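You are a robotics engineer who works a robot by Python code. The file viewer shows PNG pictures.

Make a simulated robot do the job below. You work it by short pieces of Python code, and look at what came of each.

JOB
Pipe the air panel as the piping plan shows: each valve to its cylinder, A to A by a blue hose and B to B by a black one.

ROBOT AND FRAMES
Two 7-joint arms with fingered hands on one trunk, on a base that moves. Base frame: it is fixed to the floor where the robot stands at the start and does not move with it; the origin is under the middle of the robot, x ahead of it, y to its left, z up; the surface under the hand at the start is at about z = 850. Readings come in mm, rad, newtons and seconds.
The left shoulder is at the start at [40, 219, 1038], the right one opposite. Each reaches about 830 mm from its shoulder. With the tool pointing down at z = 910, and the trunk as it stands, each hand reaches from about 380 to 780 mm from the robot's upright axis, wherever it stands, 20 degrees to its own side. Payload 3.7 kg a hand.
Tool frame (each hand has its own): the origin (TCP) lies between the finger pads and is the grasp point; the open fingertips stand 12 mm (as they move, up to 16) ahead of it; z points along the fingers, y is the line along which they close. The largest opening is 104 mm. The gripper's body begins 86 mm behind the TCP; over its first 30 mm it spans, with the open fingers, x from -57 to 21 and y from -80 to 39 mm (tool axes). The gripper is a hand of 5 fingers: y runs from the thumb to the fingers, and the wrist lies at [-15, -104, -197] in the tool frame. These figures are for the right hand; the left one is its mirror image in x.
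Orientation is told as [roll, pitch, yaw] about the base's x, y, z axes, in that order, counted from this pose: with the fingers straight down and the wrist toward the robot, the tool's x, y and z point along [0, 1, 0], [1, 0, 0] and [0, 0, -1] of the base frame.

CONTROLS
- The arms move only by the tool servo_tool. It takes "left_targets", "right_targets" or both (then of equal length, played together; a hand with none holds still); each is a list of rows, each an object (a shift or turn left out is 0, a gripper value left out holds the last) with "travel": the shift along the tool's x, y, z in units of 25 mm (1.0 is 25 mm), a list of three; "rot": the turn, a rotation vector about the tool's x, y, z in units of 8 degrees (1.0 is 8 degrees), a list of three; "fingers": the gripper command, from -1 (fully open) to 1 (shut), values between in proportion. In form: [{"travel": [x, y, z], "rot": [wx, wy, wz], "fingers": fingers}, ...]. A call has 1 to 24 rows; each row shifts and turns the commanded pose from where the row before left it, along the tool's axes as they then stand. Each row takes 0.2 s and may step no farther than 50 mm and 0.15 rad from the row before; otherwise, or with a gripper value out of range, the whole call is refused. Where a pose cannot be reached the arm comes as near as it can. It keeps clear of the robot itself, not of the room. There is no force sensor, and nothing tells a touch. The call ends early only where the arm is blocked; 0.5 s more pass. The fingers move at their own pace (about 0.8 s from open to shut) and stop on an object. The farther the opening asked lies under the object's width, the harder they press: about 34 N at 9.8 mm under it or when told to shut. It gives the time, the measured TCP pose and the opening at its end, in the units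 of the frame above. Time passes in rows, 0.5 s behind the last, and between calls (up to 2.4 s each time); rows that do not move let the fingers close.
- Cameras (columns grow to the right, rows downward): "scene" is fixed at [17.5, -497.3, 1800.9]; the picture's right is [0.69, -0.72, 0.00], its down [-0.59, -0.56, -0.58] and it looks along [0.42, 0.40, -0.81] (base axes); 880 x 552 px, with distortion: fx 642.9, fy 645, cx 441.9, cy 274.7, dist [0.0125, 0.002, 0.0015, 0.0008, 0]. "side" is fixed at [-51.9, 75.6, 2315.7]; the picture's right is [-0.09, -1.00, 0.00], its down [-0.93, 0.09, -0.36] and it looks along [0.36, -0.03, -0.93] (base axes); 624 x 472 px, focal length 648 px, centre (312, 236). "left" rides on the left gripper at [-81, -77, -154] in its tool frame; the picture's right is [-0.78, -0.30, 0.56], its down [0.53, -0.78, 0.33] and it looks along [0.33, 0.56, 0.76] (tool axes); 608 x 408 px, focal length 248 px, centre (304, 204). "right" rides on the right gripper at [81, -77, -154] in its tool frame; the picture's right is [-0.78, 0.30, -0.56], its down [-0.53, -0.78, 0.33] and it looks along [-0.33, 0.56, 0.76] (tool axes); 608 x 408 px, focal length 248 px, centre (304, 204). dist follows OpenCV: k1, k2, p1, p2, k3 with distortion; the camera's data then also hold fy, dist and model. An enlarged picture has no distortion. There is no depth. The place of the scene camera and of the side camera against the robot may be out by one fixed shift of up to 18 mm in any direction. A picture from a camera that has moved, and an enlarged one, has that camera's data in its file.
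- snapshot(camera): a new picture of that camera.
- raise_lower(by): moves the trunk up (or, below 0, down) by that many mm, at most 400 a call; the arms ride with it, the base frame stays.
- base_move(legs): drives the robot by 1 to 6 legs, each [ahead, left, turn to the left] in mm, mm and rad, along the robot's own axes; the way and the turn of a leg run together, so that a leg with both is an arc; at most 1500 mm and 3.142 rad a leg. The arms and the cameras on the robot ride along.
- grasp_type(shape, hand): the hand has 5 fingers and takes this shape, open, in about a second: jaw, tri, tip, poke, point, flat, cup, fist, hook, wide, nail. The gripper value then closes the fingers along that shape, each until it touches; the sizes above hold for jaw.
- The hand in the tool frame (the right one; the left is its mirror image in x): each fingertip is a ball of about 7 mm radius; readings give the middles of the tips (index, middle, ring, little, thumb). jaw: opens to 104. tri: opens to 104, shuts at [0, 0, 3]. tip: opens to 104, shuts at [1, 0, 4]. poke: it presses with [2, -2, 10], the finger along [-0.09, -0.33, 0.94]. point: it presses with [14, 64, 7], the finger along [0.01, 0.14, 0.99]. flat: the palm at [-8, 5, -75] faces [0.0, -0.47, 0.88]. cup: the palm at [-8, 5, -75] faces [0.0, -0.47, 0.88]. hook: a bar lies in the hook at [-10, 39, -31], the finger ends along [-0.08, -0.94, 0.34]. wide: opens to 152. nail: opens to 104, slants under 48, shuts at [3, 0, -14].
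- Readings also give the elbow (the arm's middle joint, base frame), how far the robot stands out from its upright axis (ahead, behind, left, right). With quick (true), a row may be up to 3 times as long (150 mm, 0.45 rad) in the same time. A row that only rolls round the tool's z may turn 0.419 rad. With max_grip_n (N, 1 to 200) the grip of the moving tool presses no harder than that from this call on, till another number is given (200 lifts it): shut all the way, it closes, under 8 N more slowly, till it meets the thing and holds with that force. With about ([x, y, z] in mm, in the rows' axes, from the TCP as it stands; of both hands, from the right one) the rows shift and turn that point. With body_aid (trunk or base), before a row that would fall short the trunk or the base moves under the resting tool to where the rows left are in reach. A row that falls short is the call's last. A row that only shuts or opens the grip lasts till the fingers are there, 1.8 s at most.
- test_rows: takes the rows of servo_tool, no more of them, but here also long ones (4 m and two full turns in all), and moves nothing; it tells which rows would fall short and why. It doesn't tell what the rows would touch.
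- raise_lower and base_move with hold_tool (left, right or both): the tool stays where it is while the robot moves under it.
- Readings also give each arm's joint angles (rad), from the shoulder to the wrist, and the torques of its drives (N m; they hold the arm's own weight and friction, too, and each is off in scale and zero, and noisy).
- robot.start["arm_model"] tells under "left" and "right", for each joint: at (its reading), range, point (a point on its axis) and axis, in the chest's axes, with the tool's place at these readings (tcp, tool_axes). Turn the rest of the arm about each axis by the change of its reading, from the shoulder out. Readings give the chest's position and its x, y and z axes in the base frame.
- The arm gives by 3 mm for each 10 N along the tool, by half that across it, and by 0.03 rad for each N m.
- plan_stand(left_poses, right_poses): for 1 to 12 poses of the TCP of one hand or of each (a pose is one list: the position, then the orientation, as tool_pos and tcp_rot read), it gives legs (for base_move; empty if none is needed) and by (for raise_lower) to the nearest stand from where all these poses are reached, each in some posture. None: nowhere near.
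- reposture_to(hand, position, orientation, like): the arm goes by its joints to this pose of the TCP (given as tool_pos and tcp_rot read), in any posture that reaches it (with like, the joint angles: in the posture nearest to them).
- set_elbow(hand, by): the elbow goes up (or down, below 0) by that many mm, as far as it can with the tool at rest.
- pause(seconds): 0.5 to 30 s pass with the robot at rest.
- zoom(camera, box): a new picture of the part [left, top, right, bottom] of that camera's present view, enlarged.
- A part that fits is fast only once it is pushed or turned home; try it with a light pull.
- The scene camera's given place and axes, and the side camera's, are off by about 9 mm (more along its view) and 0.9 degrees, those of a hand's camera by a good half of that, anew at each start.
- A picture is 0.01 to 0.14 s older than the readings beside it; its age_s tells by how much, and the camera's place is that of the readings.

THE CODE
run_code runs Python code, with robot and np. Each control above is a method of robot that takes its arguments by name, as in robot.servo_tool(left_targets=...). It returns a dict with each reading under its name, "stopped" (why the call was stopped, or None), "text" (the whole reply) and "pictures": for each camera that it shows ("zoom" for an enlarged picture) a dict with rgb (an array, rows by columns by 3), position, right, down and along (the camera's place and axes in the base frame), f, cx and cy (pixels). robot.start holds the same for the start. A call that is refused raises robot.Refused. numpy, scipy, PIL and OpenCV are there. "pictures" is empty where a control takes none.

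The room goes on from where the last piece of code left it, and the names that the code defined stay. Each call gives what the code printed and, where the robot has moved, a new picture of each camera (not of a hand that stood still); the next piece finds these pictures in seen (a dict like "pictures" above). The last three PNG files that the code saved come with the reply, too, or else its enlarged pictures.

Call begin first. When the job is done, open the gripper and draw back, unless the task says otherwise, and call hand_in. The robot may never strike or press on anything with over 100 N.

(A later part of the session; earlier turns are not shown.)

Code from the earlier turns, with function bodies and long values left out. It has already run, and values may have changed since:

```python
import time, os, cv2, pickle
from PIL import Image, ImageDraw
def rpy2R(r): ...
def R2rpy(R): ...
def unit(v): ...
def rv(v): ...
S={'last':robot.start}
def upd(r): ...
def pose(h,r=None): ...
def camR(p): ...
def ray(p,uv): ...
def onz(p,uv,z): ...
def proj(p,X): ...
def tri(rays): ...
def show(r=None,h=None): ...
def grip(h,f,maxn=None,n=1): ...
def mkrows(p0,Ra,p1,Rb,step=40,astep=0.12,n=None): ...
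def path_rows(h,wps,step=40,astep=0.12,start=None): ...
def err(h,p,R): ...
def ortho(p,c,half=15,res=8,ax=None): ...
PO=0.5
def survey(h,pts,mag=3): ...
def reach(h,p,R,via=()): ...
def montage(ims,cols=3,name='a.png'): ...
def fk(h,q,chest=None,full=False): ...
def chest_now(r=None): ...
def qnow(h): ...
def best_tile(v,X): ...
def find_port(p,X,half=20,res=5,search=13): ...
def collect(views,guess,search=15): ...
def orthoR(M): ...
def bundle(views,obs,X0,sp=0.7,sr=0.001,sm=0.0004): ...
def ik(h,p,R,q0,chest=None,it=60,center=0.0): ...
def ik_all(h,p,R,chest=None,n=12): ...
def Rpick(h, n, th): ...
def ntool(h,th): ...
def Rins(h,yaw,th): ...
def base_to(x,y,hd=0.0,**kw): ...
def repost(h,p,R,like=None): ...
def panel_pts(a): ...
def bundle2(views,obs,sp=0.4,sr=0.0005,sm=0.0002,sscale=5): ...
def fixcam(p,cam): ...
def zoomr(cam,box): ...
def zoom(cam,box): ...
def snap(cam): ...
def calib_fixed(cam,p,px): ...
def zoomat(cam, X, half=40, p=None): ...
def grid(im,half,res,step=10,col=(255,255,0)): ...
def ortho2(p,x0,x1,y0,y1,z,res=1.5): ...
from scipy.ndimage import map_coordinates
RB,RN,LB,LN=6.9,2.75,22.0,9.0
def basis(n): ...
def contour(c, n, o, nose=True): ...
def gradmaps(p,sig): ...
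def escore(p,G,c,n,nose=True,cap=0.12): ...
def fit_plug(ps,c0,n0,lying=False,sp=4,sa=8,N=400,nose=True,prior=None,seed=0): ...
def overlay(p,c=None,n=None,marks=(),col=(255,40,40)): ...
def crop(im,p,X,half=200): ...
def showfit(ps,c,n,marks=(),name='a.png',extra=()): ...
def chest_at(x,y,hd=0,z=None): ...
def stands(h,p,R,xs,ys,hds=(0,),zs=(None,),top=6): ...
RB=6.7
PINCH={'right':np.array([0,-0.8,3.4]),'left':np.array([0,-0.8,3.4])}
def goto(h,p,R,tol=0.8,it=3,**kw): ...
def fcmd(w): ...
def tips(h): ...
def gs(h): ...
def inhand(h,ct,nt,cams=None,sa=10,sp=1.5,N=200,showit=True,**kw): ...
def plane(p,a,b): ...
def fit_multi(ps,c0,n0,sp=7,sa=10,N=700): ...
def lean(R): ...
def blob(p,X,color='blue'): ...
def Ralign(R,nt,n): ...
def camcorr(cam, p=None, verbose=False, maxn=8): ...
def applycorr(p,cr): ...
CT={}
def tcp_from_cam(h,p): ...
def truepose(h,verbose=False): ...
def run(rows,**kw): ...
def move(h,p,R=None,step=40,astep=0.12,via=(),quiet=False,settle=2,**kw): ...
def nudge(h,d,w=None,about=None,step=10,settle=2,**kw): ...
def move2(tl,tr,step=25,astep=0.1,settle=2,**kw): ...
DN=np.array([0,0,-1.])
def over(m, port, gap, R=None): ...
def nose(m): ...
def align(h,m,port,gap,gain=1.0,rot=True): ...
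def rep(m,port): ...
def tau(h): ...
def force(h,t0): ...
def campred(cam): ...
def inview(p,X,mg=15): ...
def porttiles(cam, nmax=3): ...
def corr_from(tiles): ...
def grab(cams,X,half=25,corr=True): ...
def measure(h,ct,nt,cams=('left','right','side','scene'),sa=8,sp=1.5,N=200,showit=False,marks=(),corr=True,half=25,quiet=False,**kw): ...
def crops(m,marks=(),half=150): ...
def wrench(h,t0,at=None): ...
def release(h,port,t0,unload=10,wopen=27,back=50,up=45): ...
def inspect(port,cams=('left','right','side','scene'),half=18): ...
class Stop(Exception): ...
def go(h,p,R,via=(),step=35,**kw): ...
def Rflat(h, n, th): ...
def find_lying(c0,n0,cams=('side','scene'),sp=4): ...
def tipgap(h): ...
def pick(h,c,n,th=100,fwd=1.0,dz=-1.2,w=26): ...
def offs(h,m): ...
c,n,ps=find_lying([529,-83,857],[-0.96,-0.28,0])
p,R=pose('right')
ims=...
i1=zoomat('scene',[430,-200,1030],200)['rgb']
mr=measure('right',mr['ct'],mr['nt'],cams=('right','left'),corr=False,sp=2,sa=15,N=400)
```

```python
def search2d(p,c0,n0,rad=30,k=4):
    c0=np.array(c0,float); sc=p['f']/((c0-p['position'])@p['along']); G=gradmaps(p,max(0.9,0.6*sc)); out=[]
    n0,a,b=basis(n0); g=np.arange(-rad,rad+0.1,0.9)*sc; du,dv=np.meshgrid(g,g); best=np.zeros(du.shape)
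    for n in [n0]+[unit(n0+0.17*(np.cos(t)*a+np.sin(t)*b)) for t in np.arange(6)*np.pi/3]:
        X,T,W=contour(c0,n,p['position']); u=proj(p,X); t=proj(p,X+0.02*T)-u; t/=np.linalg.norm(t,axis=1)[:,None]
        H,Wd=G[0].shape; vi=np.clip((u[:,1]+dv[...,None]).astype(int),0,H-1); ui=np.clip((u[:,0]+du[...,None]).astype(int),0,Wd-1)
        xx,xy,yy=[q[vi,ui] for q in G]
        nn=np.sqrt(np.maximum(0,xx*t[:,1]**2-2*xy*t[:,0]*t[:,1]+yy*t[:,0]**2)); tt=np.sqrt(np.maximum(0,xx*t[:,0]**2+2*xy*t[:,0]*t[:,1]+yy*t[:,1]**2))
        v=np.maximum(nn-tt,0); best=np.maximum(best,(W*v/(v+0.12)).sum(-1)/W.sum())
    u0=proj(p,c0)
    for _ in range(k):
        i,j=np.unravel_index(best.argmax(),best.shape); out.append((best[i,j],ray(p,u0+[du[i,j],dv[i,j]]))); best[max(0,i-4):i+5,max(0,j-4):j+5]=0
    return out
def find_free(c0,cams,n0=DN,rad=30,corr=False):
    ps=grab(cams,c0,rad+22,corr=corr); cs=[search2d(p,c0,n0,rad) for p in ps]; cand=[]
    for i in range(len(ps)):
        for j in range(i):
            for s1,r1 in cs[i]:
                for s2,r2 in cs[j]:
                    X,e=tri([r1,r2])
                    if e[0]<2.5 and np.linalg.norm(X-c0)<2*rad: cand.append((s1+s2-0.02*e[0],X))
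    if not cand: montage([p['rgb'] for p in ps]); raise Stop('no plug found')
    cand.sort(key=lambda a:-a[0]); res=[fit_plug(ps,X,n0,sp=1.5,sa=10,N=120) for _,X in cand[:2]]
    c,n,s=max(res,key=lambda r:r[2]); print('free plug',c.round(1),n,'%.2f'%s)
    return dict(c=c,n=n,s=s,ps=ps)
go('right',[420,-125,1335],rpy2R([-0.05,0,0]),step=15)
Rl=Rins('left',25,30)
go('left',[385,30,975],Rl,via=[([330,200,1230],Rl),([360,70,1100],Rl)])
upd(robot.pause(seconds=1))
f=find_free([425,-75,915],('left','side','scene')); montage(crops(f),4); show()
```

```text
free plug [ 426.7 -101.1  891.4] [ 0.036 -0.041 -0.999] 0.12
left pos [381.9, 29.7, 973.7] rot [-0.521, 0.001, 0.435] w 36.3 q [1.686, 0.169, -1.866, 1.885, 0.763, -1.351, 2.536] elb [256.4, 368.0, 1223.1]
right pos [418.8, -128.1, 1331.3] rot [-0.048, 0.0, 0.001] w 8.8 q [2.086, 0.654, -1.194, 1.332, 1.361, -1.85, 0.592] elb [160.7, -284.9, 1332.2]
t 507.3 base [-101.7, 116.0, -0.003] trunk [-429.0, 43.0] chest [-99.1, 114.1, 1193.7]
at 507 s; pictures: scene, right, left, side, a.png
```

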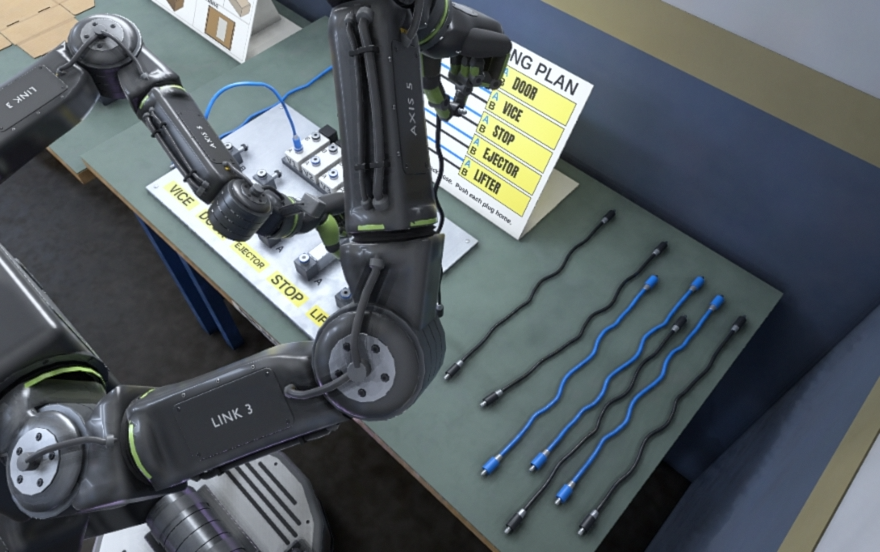

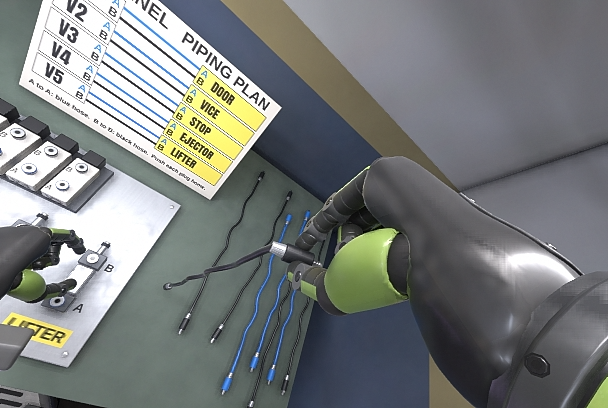

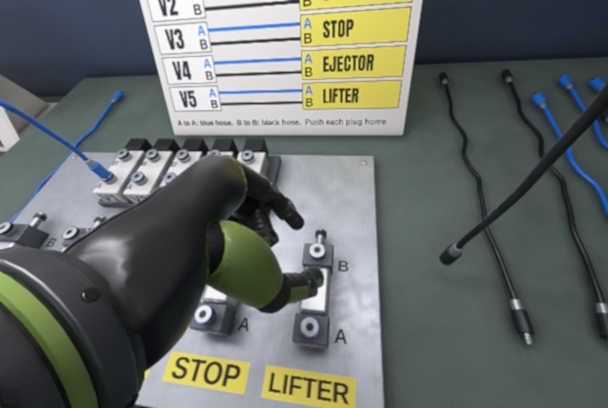

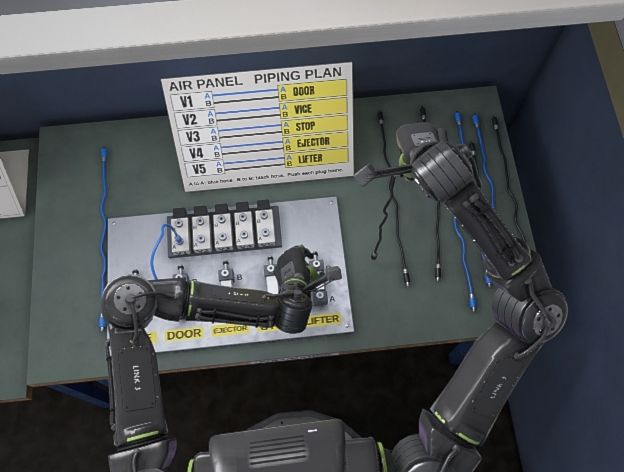

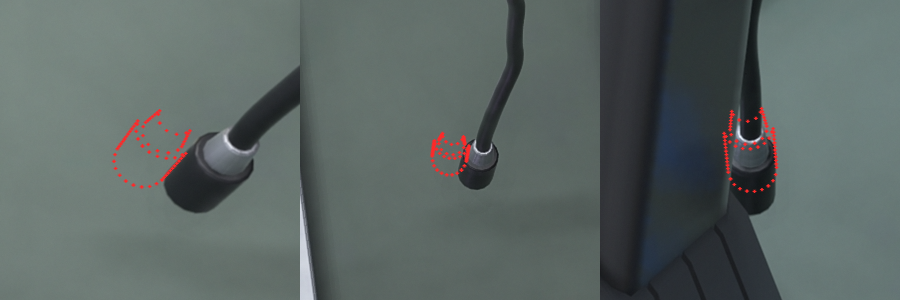

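```python
def airgrasp(h,f,yaw,th=30,cams=('left','side','scene'),along=1.0):
    R=Ralign(Rins(h,yaw,th),ntool(h,th),f['n']); tg=PINCH[h]+[0,0.3,0]+along*ntool(h,th)
    pp=f['c']-R@tg; go(h,pp+lean(R)*22+[0,0,6],R,step=20)
    f=find_free(f['c'],cams,f['n'],rad=8)
    R=Ralign(R,ntool(h,th),f['n']); move(h,f['c']-R@tg,R,step=12,quiet=True)
    for k in range(3):
        m=measure(h,tg,ntool(h,th),cams=cams,corr=False,sp=2,sa=5,N=250); d=m['ct']-tg
        if np.hypot(d@m['nt']/2.5,d@unit(np.cross([0,1,0],m['nt'])))<0.8 and abs(d[1])<2.5: break
        nudge(h,m['R']@d)
        if np.linalg.norm(d)<1.8: break
    grip(h,fcmd(18),maxn=6); grip(h,1,maxn=6); grip(h,1,maxn=12); grip(h,1,maxn=25)
    m=measure(h,tg,ntool(h,th),cams=cams,corr=False,sp=2,sa=8,N=250); offs(h,m); return m
f=find_free([422,-112,893],('left','side','scene'),rad=15); ims=crops(f)
if f['s']<0.22: montage(ims,4); raise Stop('fit')
ml=airgrasp('left',f,25); montage(ims+crops(ml),6)
```

```text
free plug [ 417.1 -110.1  901.1] [-0.001  0.006 -1.   ] 0.42
free plug [ 415.3 -110.2  899.7] [-0.027  0.002 -1.   ] 0.37
t 510.9 c [ 414.8 -109.3  899.9] n [-0.026 -0.01  -1.   ] s [0.43, 0.24, 0.21] np [0, 0] ct [0.7 0.9 3. ] th 29.4 ny -0.01
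t 511.6 c [ 414.1 -108.2  904.2] n [ 0.002 -0.018 -1.   ] s [0.44, 0.26, 0.25] np [0, 0] ct [-0.6 -1.4  1.4] th 28.3 ny 0.02
t 512.3 c [ 413.5 -107.5  900.9] n [-0.066 -0.01  -0.998] s [0.34, 0.21, 0.23] np [0, 0] ct [1.1 1.  6.6] th 30.4 ny -0.04
t 517.8 c [ 413.  -106.7  900.8] n [-0.115 -0.211 -0.971] s [0.18, 0.17, 0.15] np [0, 0] ct [ 2.5 -1.4  3.6] th 21.0 ny -0.17
   plug vs pinch: along 1.1 outward -2.5 gap 17.1 w 0.9
at 518 s; pictures: scene, left, side, a.png
```

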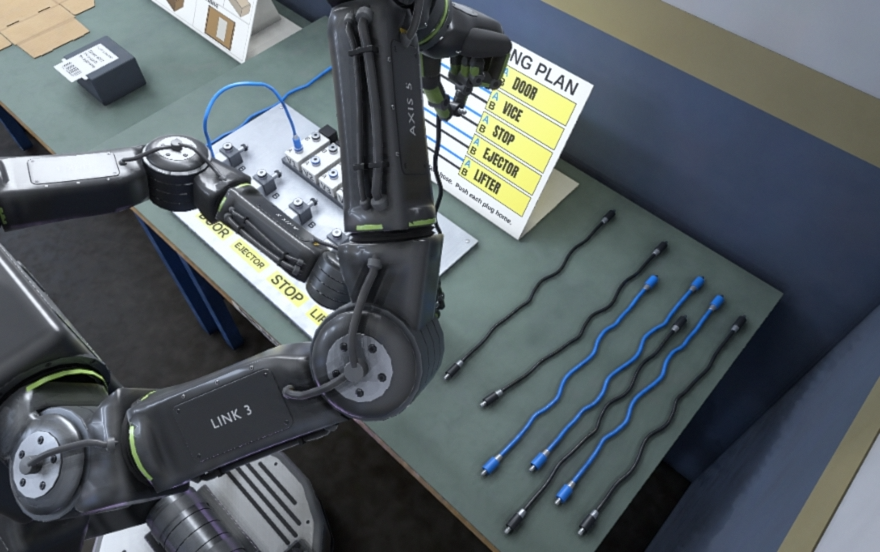

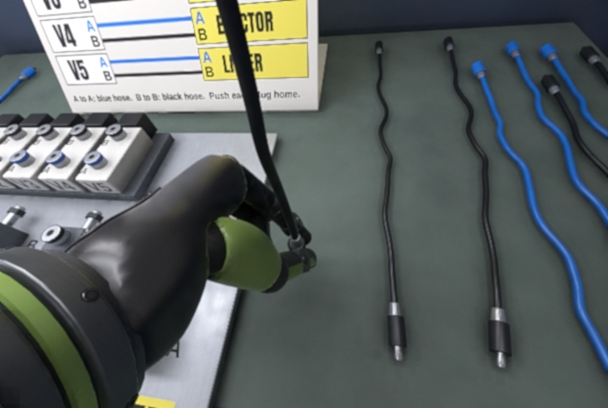

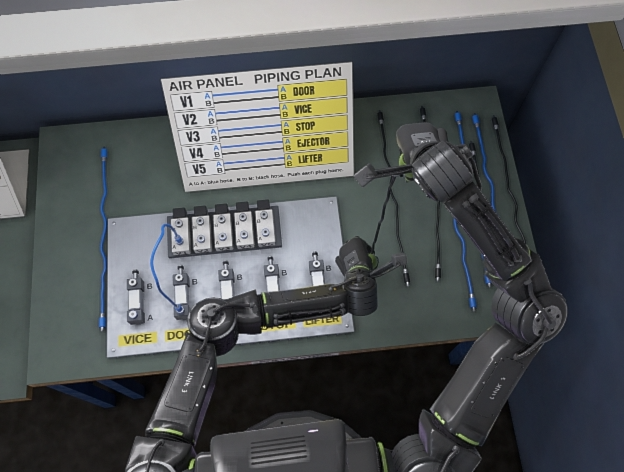

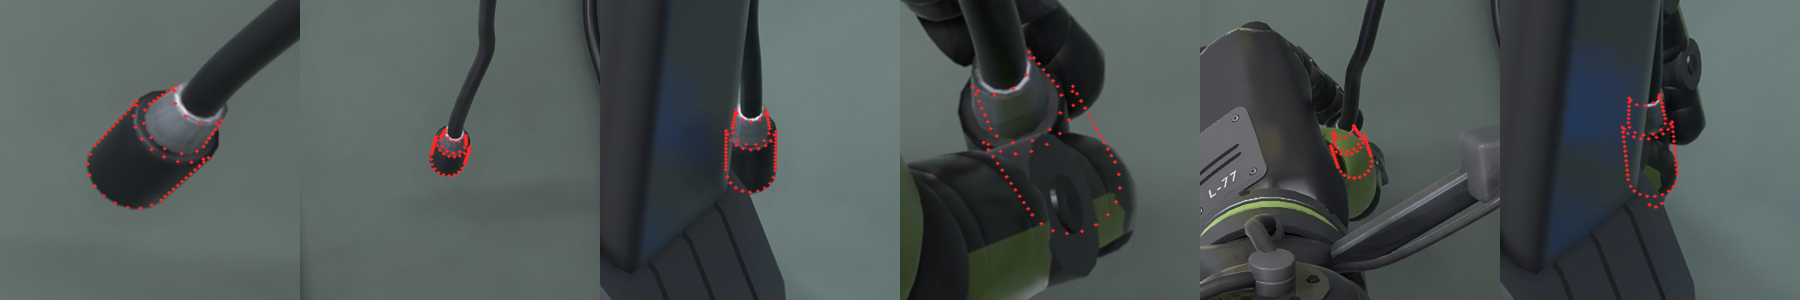

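```python
def bright(im,g=0.5): return (255*(im/255.)**g).astype(np.uint8)
ps=grab(('left','right','scene'),ml['c'],22,corr=False)
tp=tips('left')[[0,4]]
def mk(q):
    q=dict(q); q['rgb']=bright(q['rgb']); return crop(overlay(q,marks=tp),q,ml['c'],200)
montage([mk(q) for q in ps],4); gs('left')
```

```text
w 0.9 tips [-0.8, 8.2, 3.9] [0.5, -8.8, 3.4] pos [415.4, -107.6, 906.0]
at 518 s; pictures: a.png
```

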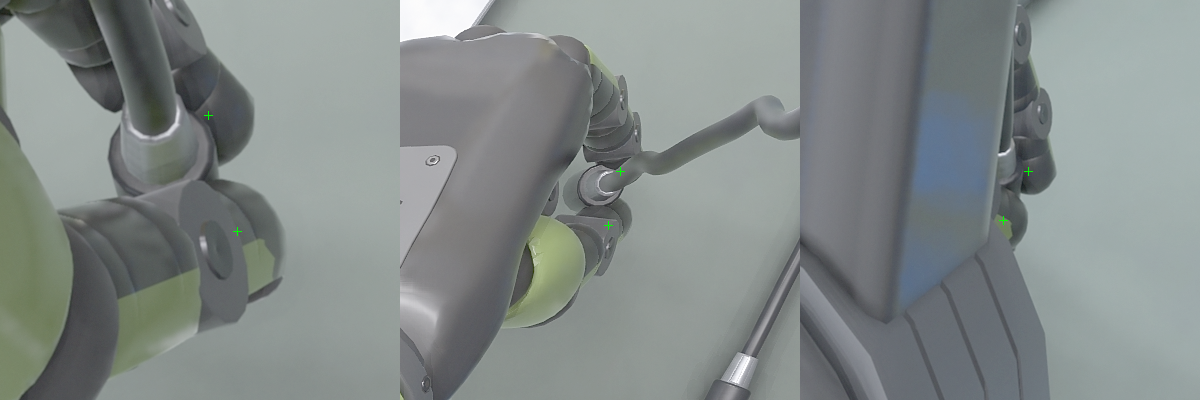

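```python
def capsules():
    caps=[]
    for h in('left','right'):
        p,R=pose(h); sx=1 if h=='right' else -1; t=np.array(S['last'][h+'_fingertips']); I,T=t[0],t[4]; V=lambda x,y,z: np.array([sx*x,y,z],float)
        IP=T+V(2,-15,-19); DIP=I+V(1,13,-12); PIP=V(5,I[1]*0.5+31,-30)
        L=[(T,IP,7.5),(IP,V(4,T[1]*0.5-33,-52),9.5),(V(4,T[1]*0.5-33,-55),V(2,-35,-85),17),(I,DIP,7),(DIP,PIP,8),(PIP,V(8,42,-72),9),
           (V(-10,33,-22),V(-46,28,-42),9),(V(-10,-2,-44),V(-37,-5,-60),8),(V(-42,25,-80),V(3,25,-80),20),(V(-32,-15,-115),V(-2,-15,-115),26),(V(-15,-55,-133),V(-15,-104,-197),42)]
        L=[(p+R@a,p+R@b,r) for a,b,r in L]; W=p+R@V(-15,-104,-197); E=np.array(S['last'][h+'_elbow']); cp,cR=chest_now()
        L+=[(W,E,48),(E,cp+cR@[40,-sx*219,0],58)]; cam=p+R@CT[h][0]
        caps+=[(h,)+l for l in L]+[('cam'+h,cam,cam,24),('cam'+h,cam,p+R@V(20,-70,-150),8)]
    return caps
def visible(p,X):
    caps=p.get('caps'); ok=np.ones(len(X),bool)
    if not caps: return ok
    o=p['position']; d=o-X; L=np.linalg.norm(d,axis=1); d=d/L[:,None]
    for nm,a,b,r in caps:
        if nm=='cam'+p.get('cam',''): continue
        e=b-a; ee=e@e; w=a-X
        if ee<1e-6: s=np.zeros(len(X))
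        else:
            de=d@e; s=np.clip(((w*d).sum(1)*de-w@e)/np.maximum(ee-de*de,1e-6),0,1)
        q=w+s[:,None]*e; t=(q*d).sum(1); dist=np.linalg.norm(q-t[:,None]*d,axis=1)
        ok&=~((dist<r)&(t>1)&(t<L-10))
    return ok
def gradmaps(p,sig):
    g=(p['rgb'].astype(np.float32)/255+0.01)**0.42; g=cv2.GaussianBlur(g,(0,0),sig)
    gx=cv2.Sobel(g,cv2.CV_32F,1,0)/8*sig*2.8; gy=cv2.Sobel(g,cv2.CV_32F,0,1)/8*sig*2.8
    return (gx*gx).mean(2),(gx*gy).mean(2),(gy*gy).mean(2)
def vismask(p,c,n,nose):
    # picture mask of the plug's hidden parts, fixed during one fit
    H,W=p['rgb'].shape[:2]
    if not p.get('caps'): return None
    gu,gv=np.meshgrid(np.arange(0,W,4)+2.,np.arange(0,H,4)+2.); dep=(c-p['position'])@p['along']
    D=np.stack([(gu-p['cx'])/p['f'],(gv-p['cy'])/p['f'],np.ones_like(gu)],-1)@camR(p).T
    X=p['position']+D.reshape(-1,3)*dep; near=np.linalg.norm(X-c,axis=1)<32
    m=np.ones(len(X),np.float32); m[near]=visible(p,X[near]); return m.reshape(gu.shape)
def escore(p,G,c,n,nose=True,cap=0.1):
    X,T,W=contour(c,n,p['position'],nose); k=len(X)
    uu=proj(p,np.vstack([X,X+0.02*T])); u=uu[:k]; t=uu[k:]-u; t/=np.linalg.norm(t,axis=1)[:,None]+1e-12
    co=[u[:,1]-PO,u[:,0]-PO]; xx,xy,yy=[map_coordinates(g,co,order=1) for g in G]
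    nn=np.sqrt(np.maximum(0,xx*t[:,1]**2-2*xy*t[:,0]*t[:,1]+yy*t[:,0]**2)); tt=np.sqrt(np.maximum(0,xx*t[:,0]**2+2*xy*t[:,0]*t[:,1]+yy*t[:,1]**2))
    v=np.maximum(nn-tt,0); v=v/(v+cap)
    if p.get('mask') is not None:
        m=map_coordinates(p['mask'],[(u[:,1]-2)/4,(u[:,0]-2)/4],order=1,mode='nearest'); v=m*v+(1-m)*0.2
    return (W*v).sum()/W.sum()
_grab0=grab
def grab(cams,X,half=25,corr=True,drop=True):
    X=np.array(X,float); caps=capsules(); use=[]
    pts=X+np.array([[0,0,z] for z in(-14,-7,0,7,14,20)],float)
    for c in cams:
        q=dict(campred(c)); q['caps']=caps; q['cam']=c
        if not drop or c==cams[0] or visible(q,pts).sum()>=2: use.append(c)
    ps=_grab0(use,X,half,corr)
    for p in ps: p['caps']=caps; p['mask']=vismask(p,X,DN,True)
    return ps
def crops(m,marks=(),half=150):
    out=[]
    for q in m['ps']:
        q2=dict(q); im=bright(q['rgb'],0.65)
        if q.get('mask') is not None:
            M=cv2.resize(q['mask'],(im.shape[1],im.shape[0]))>0.5; ed=cv2.morphologyEx(M.astype(np.uint8),cv2.MORPH_GRADIENT,np.ones((2,2),np.uint8))>0; im[ed]=(255,255,0)
        q2['rgb']=im; out.append(crop(overlay(q2,m['c'],m['n'],marks),q,m['c'],half))
    return out
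grip('left',fcmd(26),maxn=25); upd(robot.pause(seconds=1))
CA=('left','right','side','scene')
ml=measure('left',[0,0,4],ntool('left',30),cams=CA,corr=False,sp=3,sa=6,N=500); a,o=offs('left',ml); ims=crops(ml)
out=unit(np.cross([0,1,0],ml['nt']))*-1
nudge('left',ml['R']@(out*(o-0.5)+ml['nt']*(a-1)+np.array([0,ml['ct'][1]+0.5,0]))); ml['ct']=np.array([0,-0.5,4])
for f_,mx in[(fcmd(20),6),(fcmd(14),6),(1,5),(1,12)]:
    grip('left',f_,maxn=mx); ml=measure('left',ml['ct'],ml['nt'],cams=CA,corr=False,sp=1.5,sa=6,N=250); offs('left',ml); ims+=crops(ml)[:2]
montage(ims,6)
```

```text
t 520.4 c [ 415.1 -102.6  903.4] n [-0.056  0.002 -0.998] s [0.46, 0.28, 0.16, 0.13] np [0, 0] ct [ 3.6  2.1 -0.1] th 30.7 ny -0.03
   plug vs pinch: along -1.1 outward -4.5 gap 42.9 w 28.2
t 526.5 c [ 420.8 -107.9  902.6] n [ 0.025  0.013 -1.   ] s [0.36, 0.35, 0.37, 0.47] np [0, 0] ct [-4.4  1.   8.7] th 29.4 ny 0.05
   plug vs pinch: along 2.0 outward 6.6 gap 36.3 w 17.5
t 530.9 c [ 421.5 -111.1  903.1] n [ 0.016 -0.001 -1.   ] s [0.1, 0.34, 0.37, 0.51] np [0, 0] ct [-7.4  0.2  9.8] th 28.9 ny 0.04
   plug vs pinch: along 3.8 outward 9.4 gap 25.8 w 14.1
t 534.2 c [ 420.8 -109.3  901.6] n [-0.033 -0.009 -0.999] s [0.4, 0.29, 0.35, 0.42] np [0, 0] ct [-4.9  0.4 10.2] th 29.7 ny -0.01
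   plug vs pinch: along 3.7 outward 7.4 gap 21.6 w 5.4
t 535.0 c [ 420.3 -105.5  902.3] n [ 0.046  0.028 -0.999] s [0.14, 0.19, 0.15, 0.24] np [0, 0] ct [-2.1  1.5  7.8] th 29.6 ny 0.08
   plug vs pinch: along 5.0 outward 4.2 gap 10.3 w 6.9
at 536 s; pictures: scene, left, side, a.png
```

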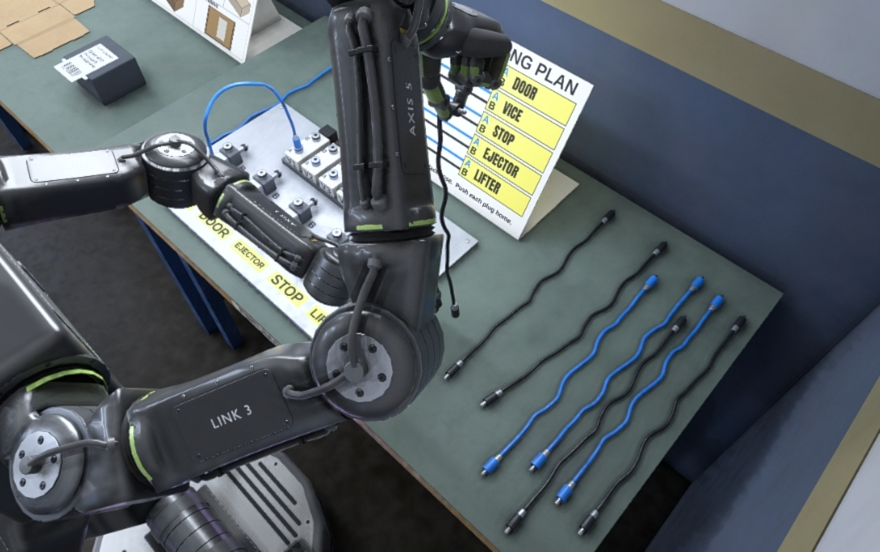

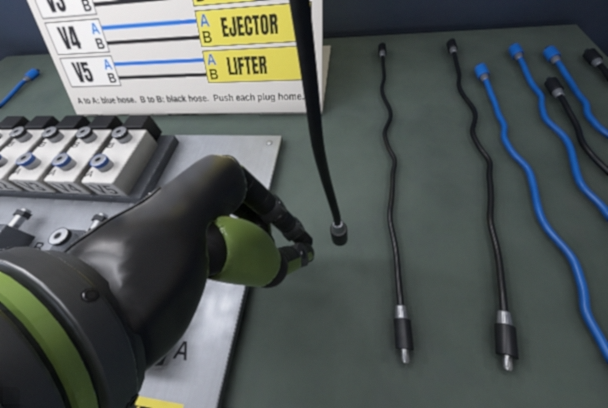

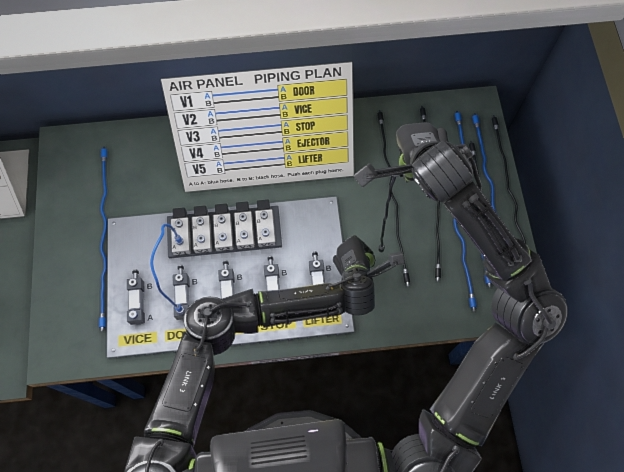

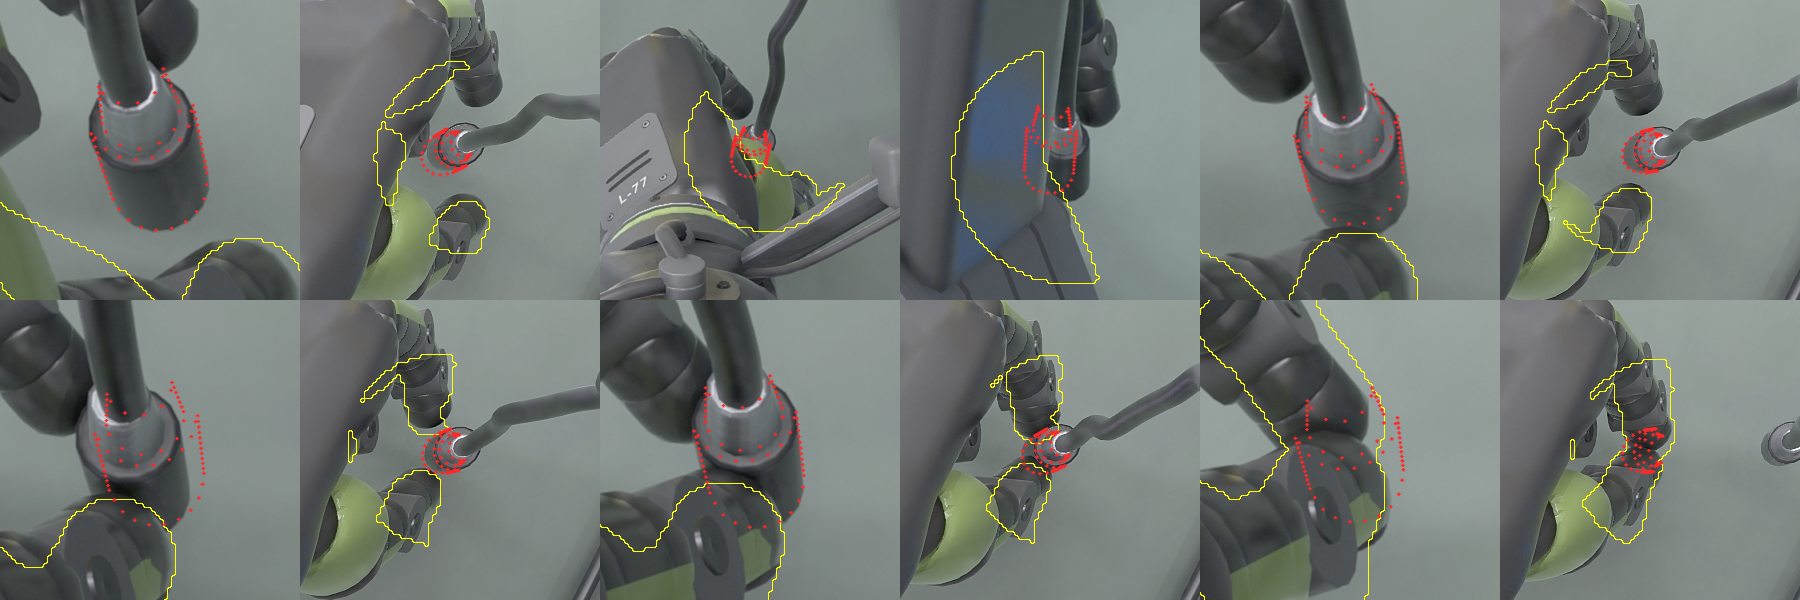

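```python
grip('left',fcmd(30),maxn=25); p,R=pose('left'); nudge('left',lean(R)*18)
def still(X,cam='side',tmax=40):
    for k in range(int(tmax/4)):
        upd(robot.pause(seconds=3)); a=zoomat(cam,X,40,campred(cam))['rgb'].astype(np.float32)
        upd(robot.pause(seconds=0.5)); b=zoomat(cam,X,40,campred(cam))['rgb'].astype(np.float32)
        d=np.abs(cv2.GaussianBlur(a-b,(0,0),2)).max(); print('%.0f'%d,end=' ')
        if d<9: break
    print('t',S['last']['time'])
still([420,-110,902],'left')
f=find_free([420,-110,902],CA,rad=20); montage(crops(f),4)
```

```text
146 139 150 142 135 122 137 132 131 125 t 585.9
free plug [ 415.9 -107.1  908.1] [-0.061  0.016 -0.998] 0.30
at 588 s; pictures: scene, left, side, a.png
```

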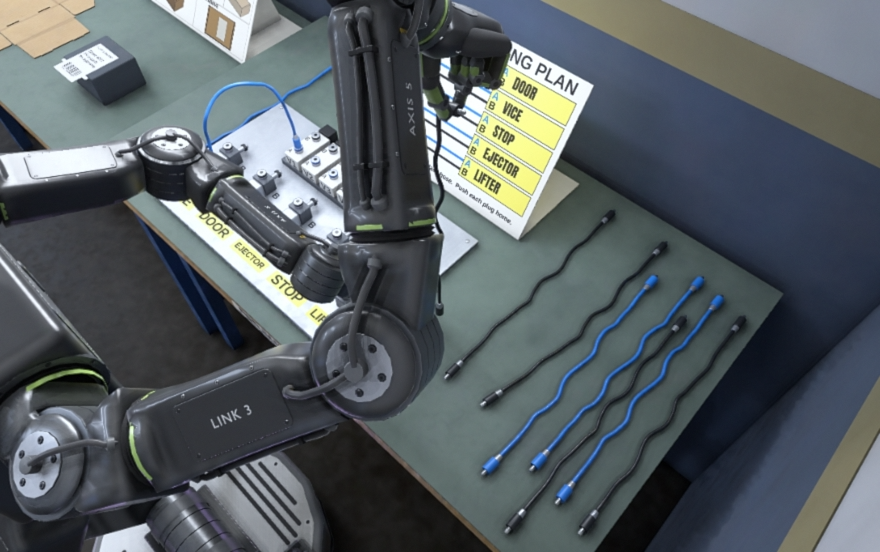

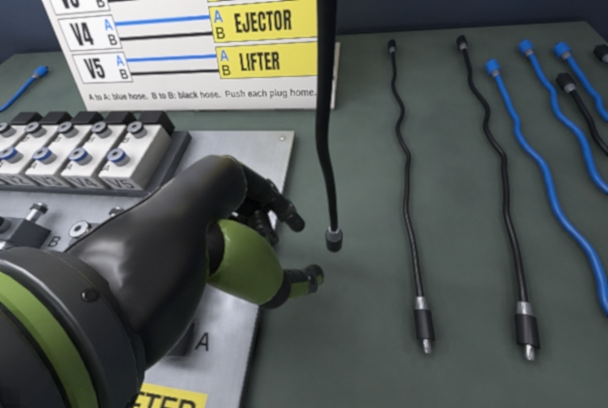

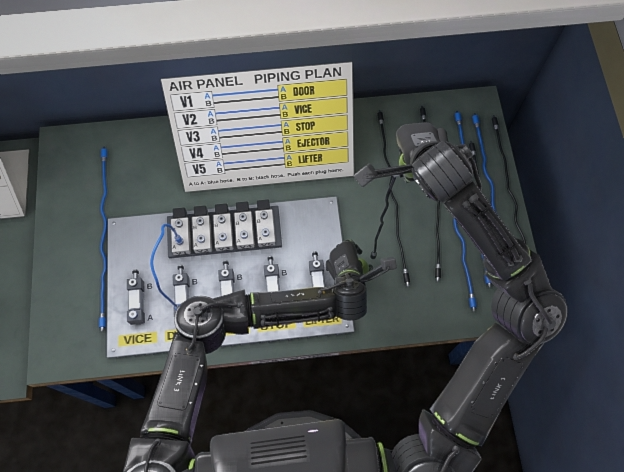

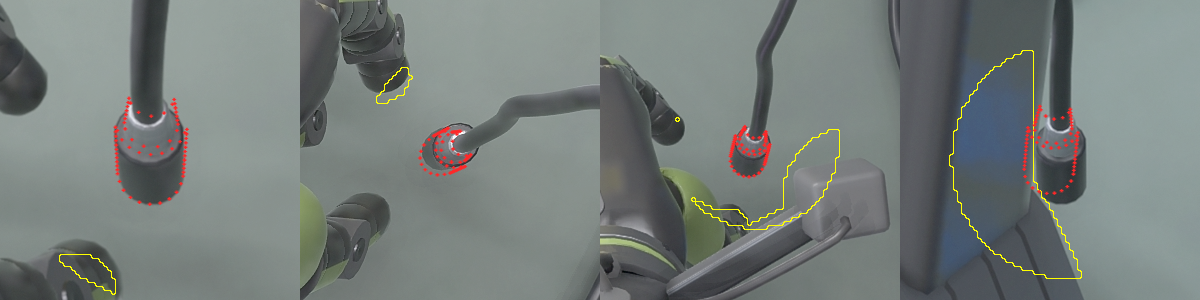

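```python
p,R=pose('right'); go('right',p+[0,-10,-34],R,step=4)
still([420,-118,870],'left',16)
f=find_free([418,-118,870],CA,rad=18); montage(crops(f),4); gs('right')
```

```text
9 t 597.2
free plug [ 419.8 -113.   868.6] [ 0.107  0.13  -0.986] 0.30
w 9.2 tips [0.8, 8.3, 4.0] [0.2, -14.1, 3.5] pos [421.5, -137.2, 1300.9]
at 597 s; pictures: scene, right, side, a.png
```

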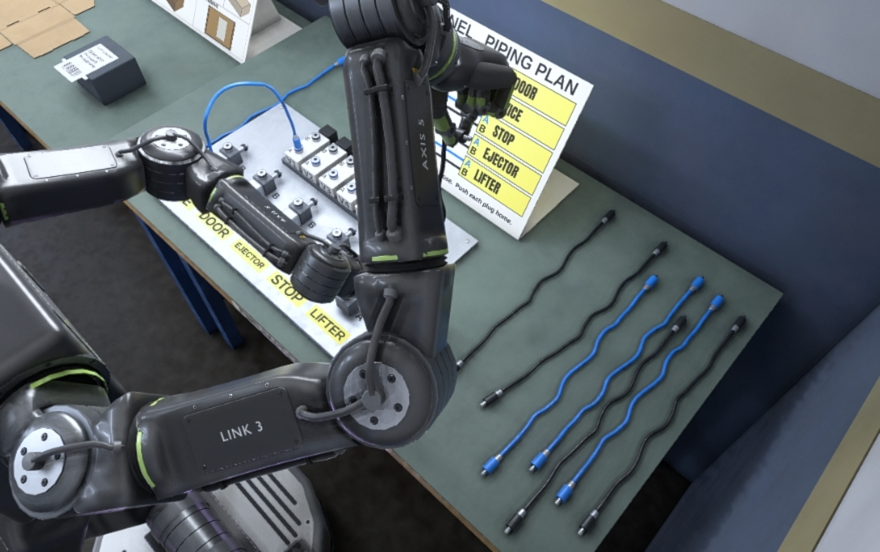

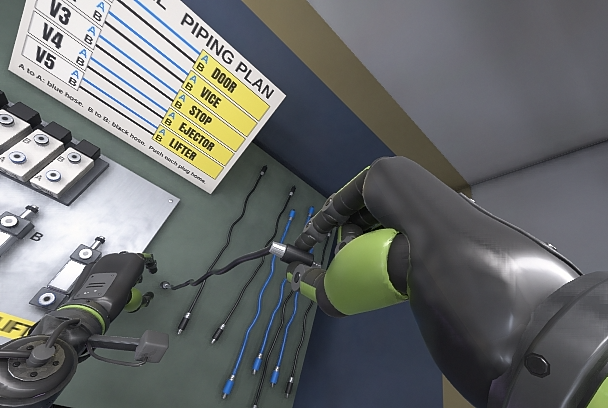

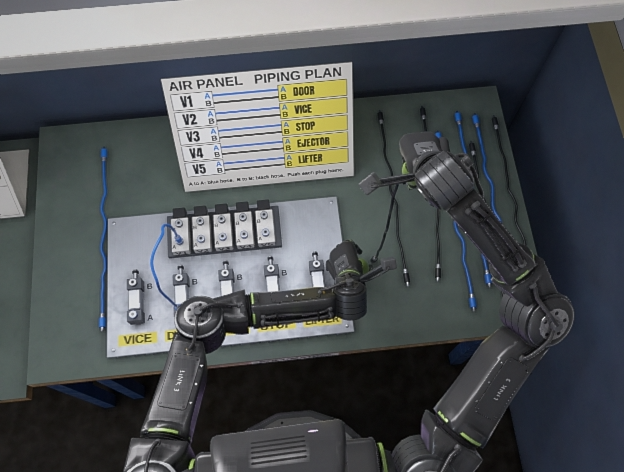

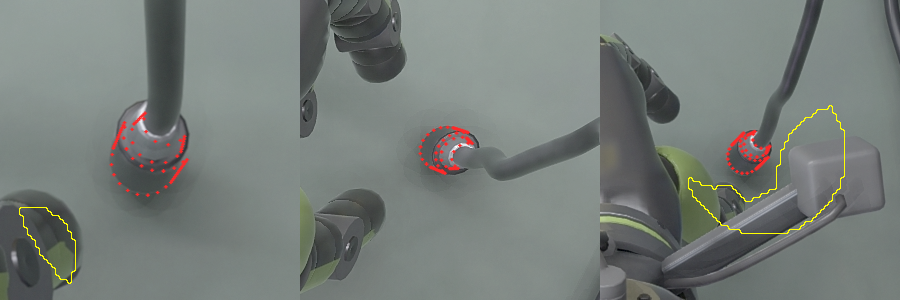

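```python
def contour(c,n,o,nose=True):
    v=o-c; va=v@n; e2=v-va*n; dist=np.linalg.norm(e2); e2=e2/dist; e1=np.cross(n,e2); cot=va/dist
    s=[];r=[];a=[];ts=[];tr=[];ta=[];W=[]
    def line(s0,s1,r0,r1,k,w):
        t=np.linspace(0,1,k); rr=r0+(r1-r0)*t
        for sg in(1,-1):
            s.append(s0+(s1-s0)*t); r.append(rr); a.append(sg*np.arccos(np.clip(rr/dist+cot*(r1-r0)/(s1-s0),-0.9,0.9))); ts.append(np.full(k,s1-s0)); tr.append(np.full(k,r1-r0)); ta.append(np.zeros(k)); W.append(np.full(k,w))
    def arc(ss,rr,a0,a1,k,w,both=False):
        for sg in((1,-1) if both else (1,)):
            s.append(np.full(k,ss)); r.append(np.full(k,rr)); a.append(sg*np.linspace(a0,a1,k)); ts.append(np.zeros(k)); tr.append(np.zeros(k)); ta.append(np.ones(k)); W.append(np.full(k,w))
    h=LB/2; sn=1/np.sqrt(1+cot*cot); wl=min(1,0.3+sn)
    line(-h+1,h-1,RB,RB,10,wl)
    hid=max(0,-cot)*6.3
    if nose:
        if hid<6: line(h+0.5+hid,h+6.8,RN,RN,6,1.)
        if hid<8:
            if cot>0: arc(h+LN,1.8,np.pi-1.2,np.pi+1.2,3,1.)
            else: arc(h+LN,1.8,-1.2,1.2,3,1.)
    hid=max(0,cot)*5
    if hid<8: line(-h-0.5-hid,-h-9.5,5-hid/10,4.05,7,wl)
    arc(h-0.2,RB-0.15,-1.3,1.3,9,1. if cot<0.1 else 0.4); arc(-h+0.2,RB-0.15,-1.3,1.3,9,1. if cot>-0.1 else 0.5)
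    if cot>0.1: arc(h,RB-0.2,np.pi-1.4,np.pi-0.5,3,1.,True)
    if cot>0.1 and nose: arc(h,RN,-1.2,1.2,4,1.)
    if cot<-0.1:
        arc(-h,5,-1.3,1.3,7,1.); arc(-h+0.2,RB-0.15,1.6,2.35,4,min(1,-cot),True); arc(-h-10,4,1.55,2.15,2,min(1,-cot),True)
    if cot<3: arc(-h-10,4,-1.2,1.2,7,1. if cot>-0.1 else 0.8)
    s,r,a,ts,tr,ta,W=[np.concatenate(x) for x in(s,r,a,ts,tr,ta,W)]
    U=np.sin(a)[:,None]*e1+np.cos(a)[:,None]*e2; V=np.cos(a)[:,None]*e1-np.sin(a)[:,None]*e2
    return c+s[:,None]*n+r[:,None]*U, ts[:,None]*n+tr[:,None]*U+ta[:,None]*V, W
ontable=lambda c,n: 0.004*(c[2]+n[2]*(LB/2+LN)-849.8)**2
c,n,s=fit_plug(f['ps'],f['c'],f['n'],sp=2,sa=8,N=500,prior=ontable); f.update(c=c,n=n,s=s); print(c,n,s); ims=crops(f)
def airgrasp(h,f,yaw,th=30,cams=('left','right','side','scene'),along=1.0,outw=0.5,prior=None):
    nt=ntool(h,th); out=unit(np.cross([0,1,0],nt))*(1 if h=='right' else -1)
    R=Ralign(Rins(h,yaw,th),nt,f['n']); tg=PINCH[h]+[0,0.3,0]+along*nt+outw*out
    pp=f['c']-R@tg; go(h,pp,R,via=[(pp+lean(R)*20+[0,0,8],R)],step=12)
    for k in range(3):
        m=measure(h,tg,nt,cams=cams,corr=False,sp=1.5,sa=5,N=250,prior=prior); d=m['ct']-tg
        if abs(d@nt)<2 and abs(d@out)<0.7 and abs(d[1])<1.5: break
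        nudge(h,m['R']@d,settle=3)
        if np.linalg.norm(d)<1.5: break
    grip(h,fcmd(18),maxn=8); grip(h,1,maxn=8)
    m=measure(h,tg,nt,cams=cams,corr=False,sp=1.5,sa=6,N=250); a,o=offs(h,m)
    if abs(o)>2.5: return m
    grip(h,1,maxn=25)
    m=measure(h,m['ct'],m['nt'],cams=cams,corr=False,sp=1.5,sa=6,N=250); offs(h,m); return m
ml=airgrasp('left',f,25,prior=ontable); montage(ims+crops(ml),6)
```

```text
[ 419.68  -112.646  869.584] [ 0.114  0.101 -0.988] 0.33554954220378946
t 598.7 c [ 417.9 -114.7  868.7] n [ 0.201  0.166 -0.965] s [0.3, 0.27, 0.29] np [0, 0] ct [-1.4 -2.8  5.8] th 31.4 ny 0.11
t 599.8 c [ 417.4 -115.6  868.9] n [ 0.168  0.153 -0.974] s [0.3, 0.25, 0.29] np [0, 0] ct [ 0.2 -0.9  5. ] th 31.4 ny 0.08
t 602.4 c [ 420.6 -115.7  868.6] n [-0.059  0.28  -0.958] s [0.41, 0.28, 0.31] np [0, 0] ct [-0.6  2.   6.1] th 43.7 ny -0.07
   plug vs pinch: along 3.1 outward 3.0 gap 23.6 w 14.6
at 603 s; pictures: scene, left, side, a.png
```

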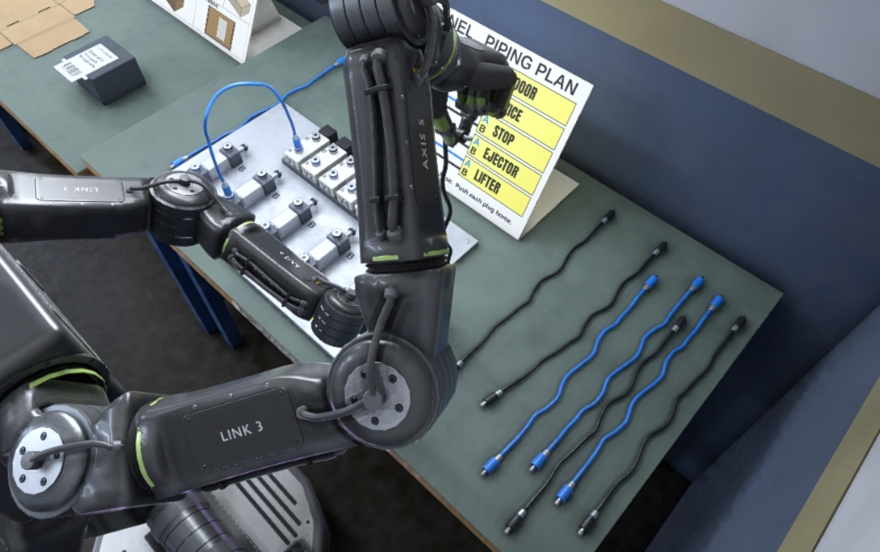

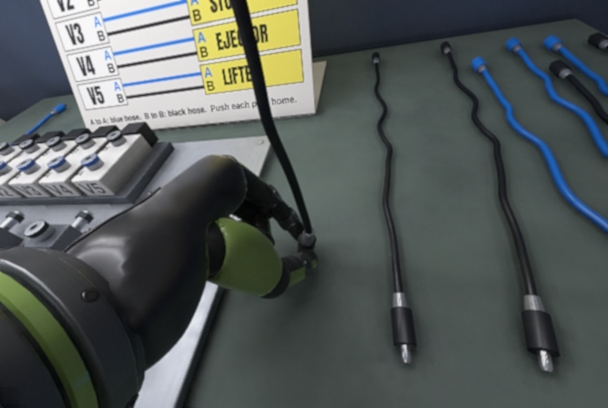

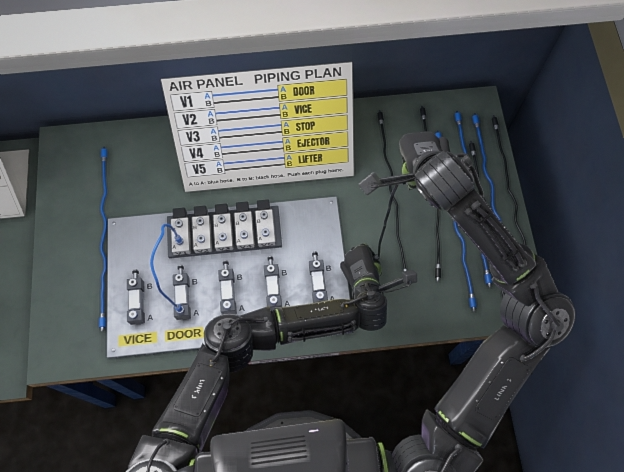

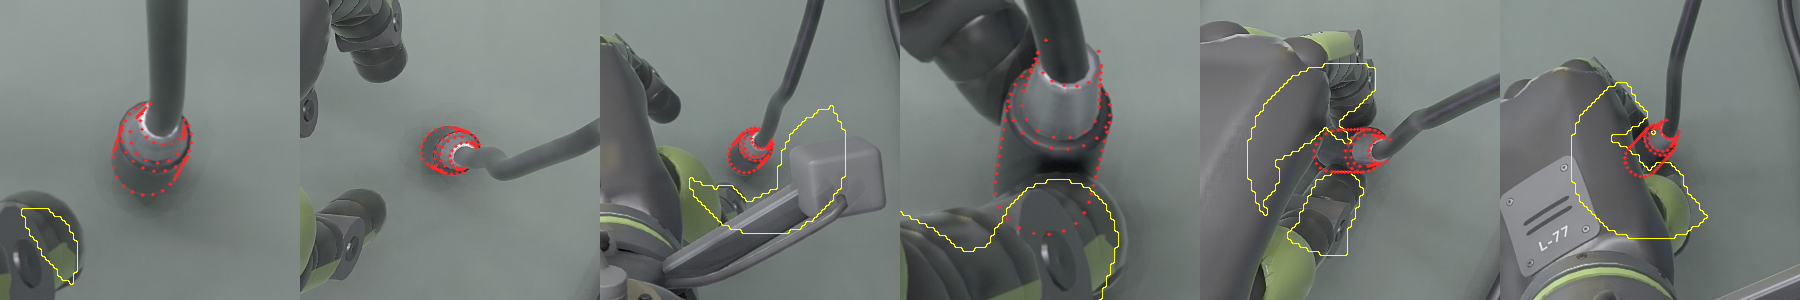

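```python
def finegrasp(h,m,th=30,cams=('left','right','side','scene'),along=1.0,outw=0.0,prior=None,tries=3):
    for tr in range(tries):
        grip(h,fcmd(18),maxn=8)
        for k in range(4):
            m=measure(h,m['ct'],m['nt'],cams=cams,corr=False,sp=1.5,sa=6,N=250,prior=prior); nt=m['nt']
            out=unit(np.cross([0,1,0],nt))*(1 if h=='right' else -1); d=m['ct']-(PINCH[h]+[0,0.3,0]+along*nt+outw*out)
            w=np.cross(m['R']@ntool(h,m['th']),m['n'])
            if abs(d@nt)<2 and abs(d@out)<0.6 and abs(d[1])<1.0: break
            nudge(h,m['R']@d*0.9,w*0.7,settle=3); m['ct']=m['ct']-d*0.9
        grip(h,1,maxn=8)
        m=measure(h,m['ct'],m['nt'],cams=cams,corr=False,sp=1.5,sa=6,N=250); a,o=offs(h,m)
        if abs(o)<1.6: break
    else: return m
    grip(h,1,maxn=25)
    m=measure(h,m['ct'],m['nt'],cams=cams,corr=False,sp=1.5,sa=6,N=250); offs(h,m); return m
nudge('right',np.array([0,0,2.5]))
ml=finegrasp('left',ml); montage(crops(ml),6); gs('left')
```

```text
t 604.5 c [ 423.1 -116.3  868.9] n [ 0.017  0.009 -1.   ] s [0.42, 0.26, 0.35] np [0, 0] ct [-2.1  4.   6.9] th 27.5 ny -0.12
t 606.0 c [ 422.9 -113.6  869.7] n [-0.02   0.023 -1.   ] s [0.38, 0.29, 0.27] np [0, 0] ct [1.5 0.2 2.7] th 29.3 ny -0.07
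t 610.1 c [ 423.6 -112.2  871.4] n [-0.26   0.075 -0.963] s [0.11, 0.16, 0.12] np [0, 0] ct [ 0.3 -0.6  2.4] th 37.8 ny -0.22
t 614.6 c [ 423.8 -112.7  871.3] n [-0.373  0.104 -0.922] s [0.09, 0.11, 0.17] np [0, 0] ct [ 1.4 -1.3  3.5] th 42.4 ny -0.16
t 620.3 c [ 421.4 -111.3  870.7] n [-0.416  0.057 -0.908] s [0.15, 0.17] np [0, 0] ct [ 1.7 -1.2  5. ] th 41.2 ny -0.11
   plug vs pinch: along 2.6 outward -0.9 gap 11.1 w 0.0
t 622.0 c [ 420.8 -111.7  869.6] n [-0.391  0.097 -0.915] s [0.17, 0.16] np [0, 0] ct [ 2.2 -1.6  6.2] th 42.6 ny -0.07
   plug vs pinch: along 3.2 outward 1.8 gap 9.8 w 0.0
w 0.0 tips [-2.3, 4.1, 3.5] [5.1, -2.1, 2.0] pos [424.3, -111.8, 876.3]
at 623 s; pictures: scene, left, side, a.png
```

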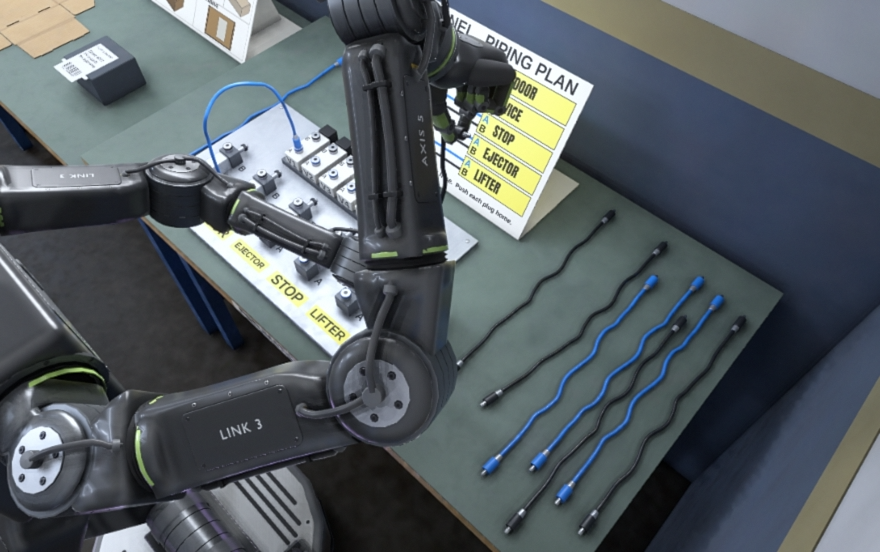

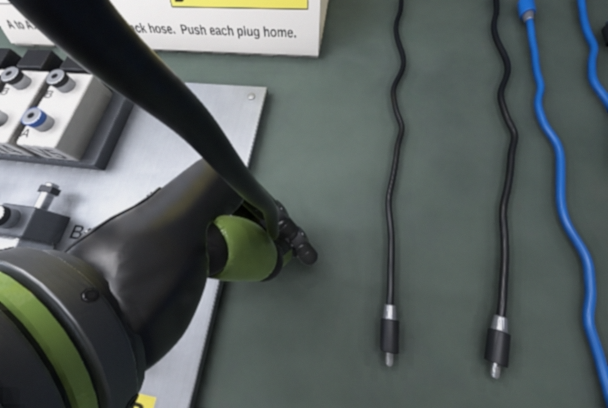

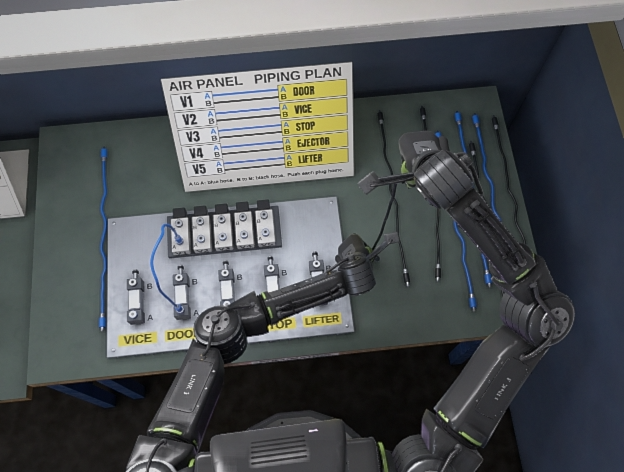

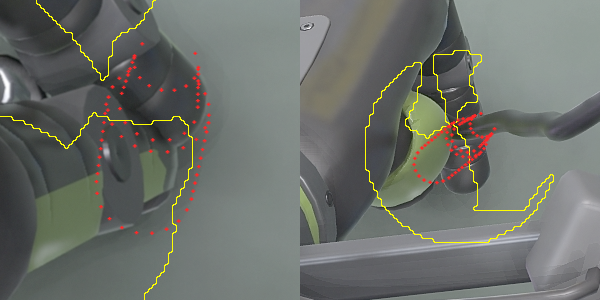

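```python
show(h='left'); grip('left',fcmd(45),maxn=25)
p,R=pose('left'); Rl=Rins('left',25,22)
go('left',[395,-65,900],Rl,via=[(p+lean(R)*30+[0,0,8],R)],step=12)
upd(robot.grasp_type(shape='tri',hand='left')); grip('left',fcmd(32),maxn=25)
nudge('right',np.array([0,0,-3.]),step=2)
still([420,-115,870],'left',12)
f=find_free([420,-115,870],CA,rad=20); montage(crops(f),4); gs('right')
```

```text
left pos [424.3, -111.8, 876.3] rot [-0.473, 0.245, 0.489] w 0.0 q [1.199, -0.272, -1.487, 1.018, 0.646, -1.262, 2.077] elb [218.1, 230.8, 1084.9]
t 622.0 base [-101.7, 116.0, -0.003] trunk [-429.0, 43.0] chest [-98.1, 112.3, 1192.6]
19 133 10 t 642.6
free plug [ 424.2 -113.2  868.7] [-0.257 -0.184 -0.949] 0.32
w 8.3 tips [1.2, 7.0, 3.9] [0.1, -14.5, 3.2] pos [421.1, -134.8, 1299.2]
at 643 s; pictures: scene, right, left, side, a.png
```

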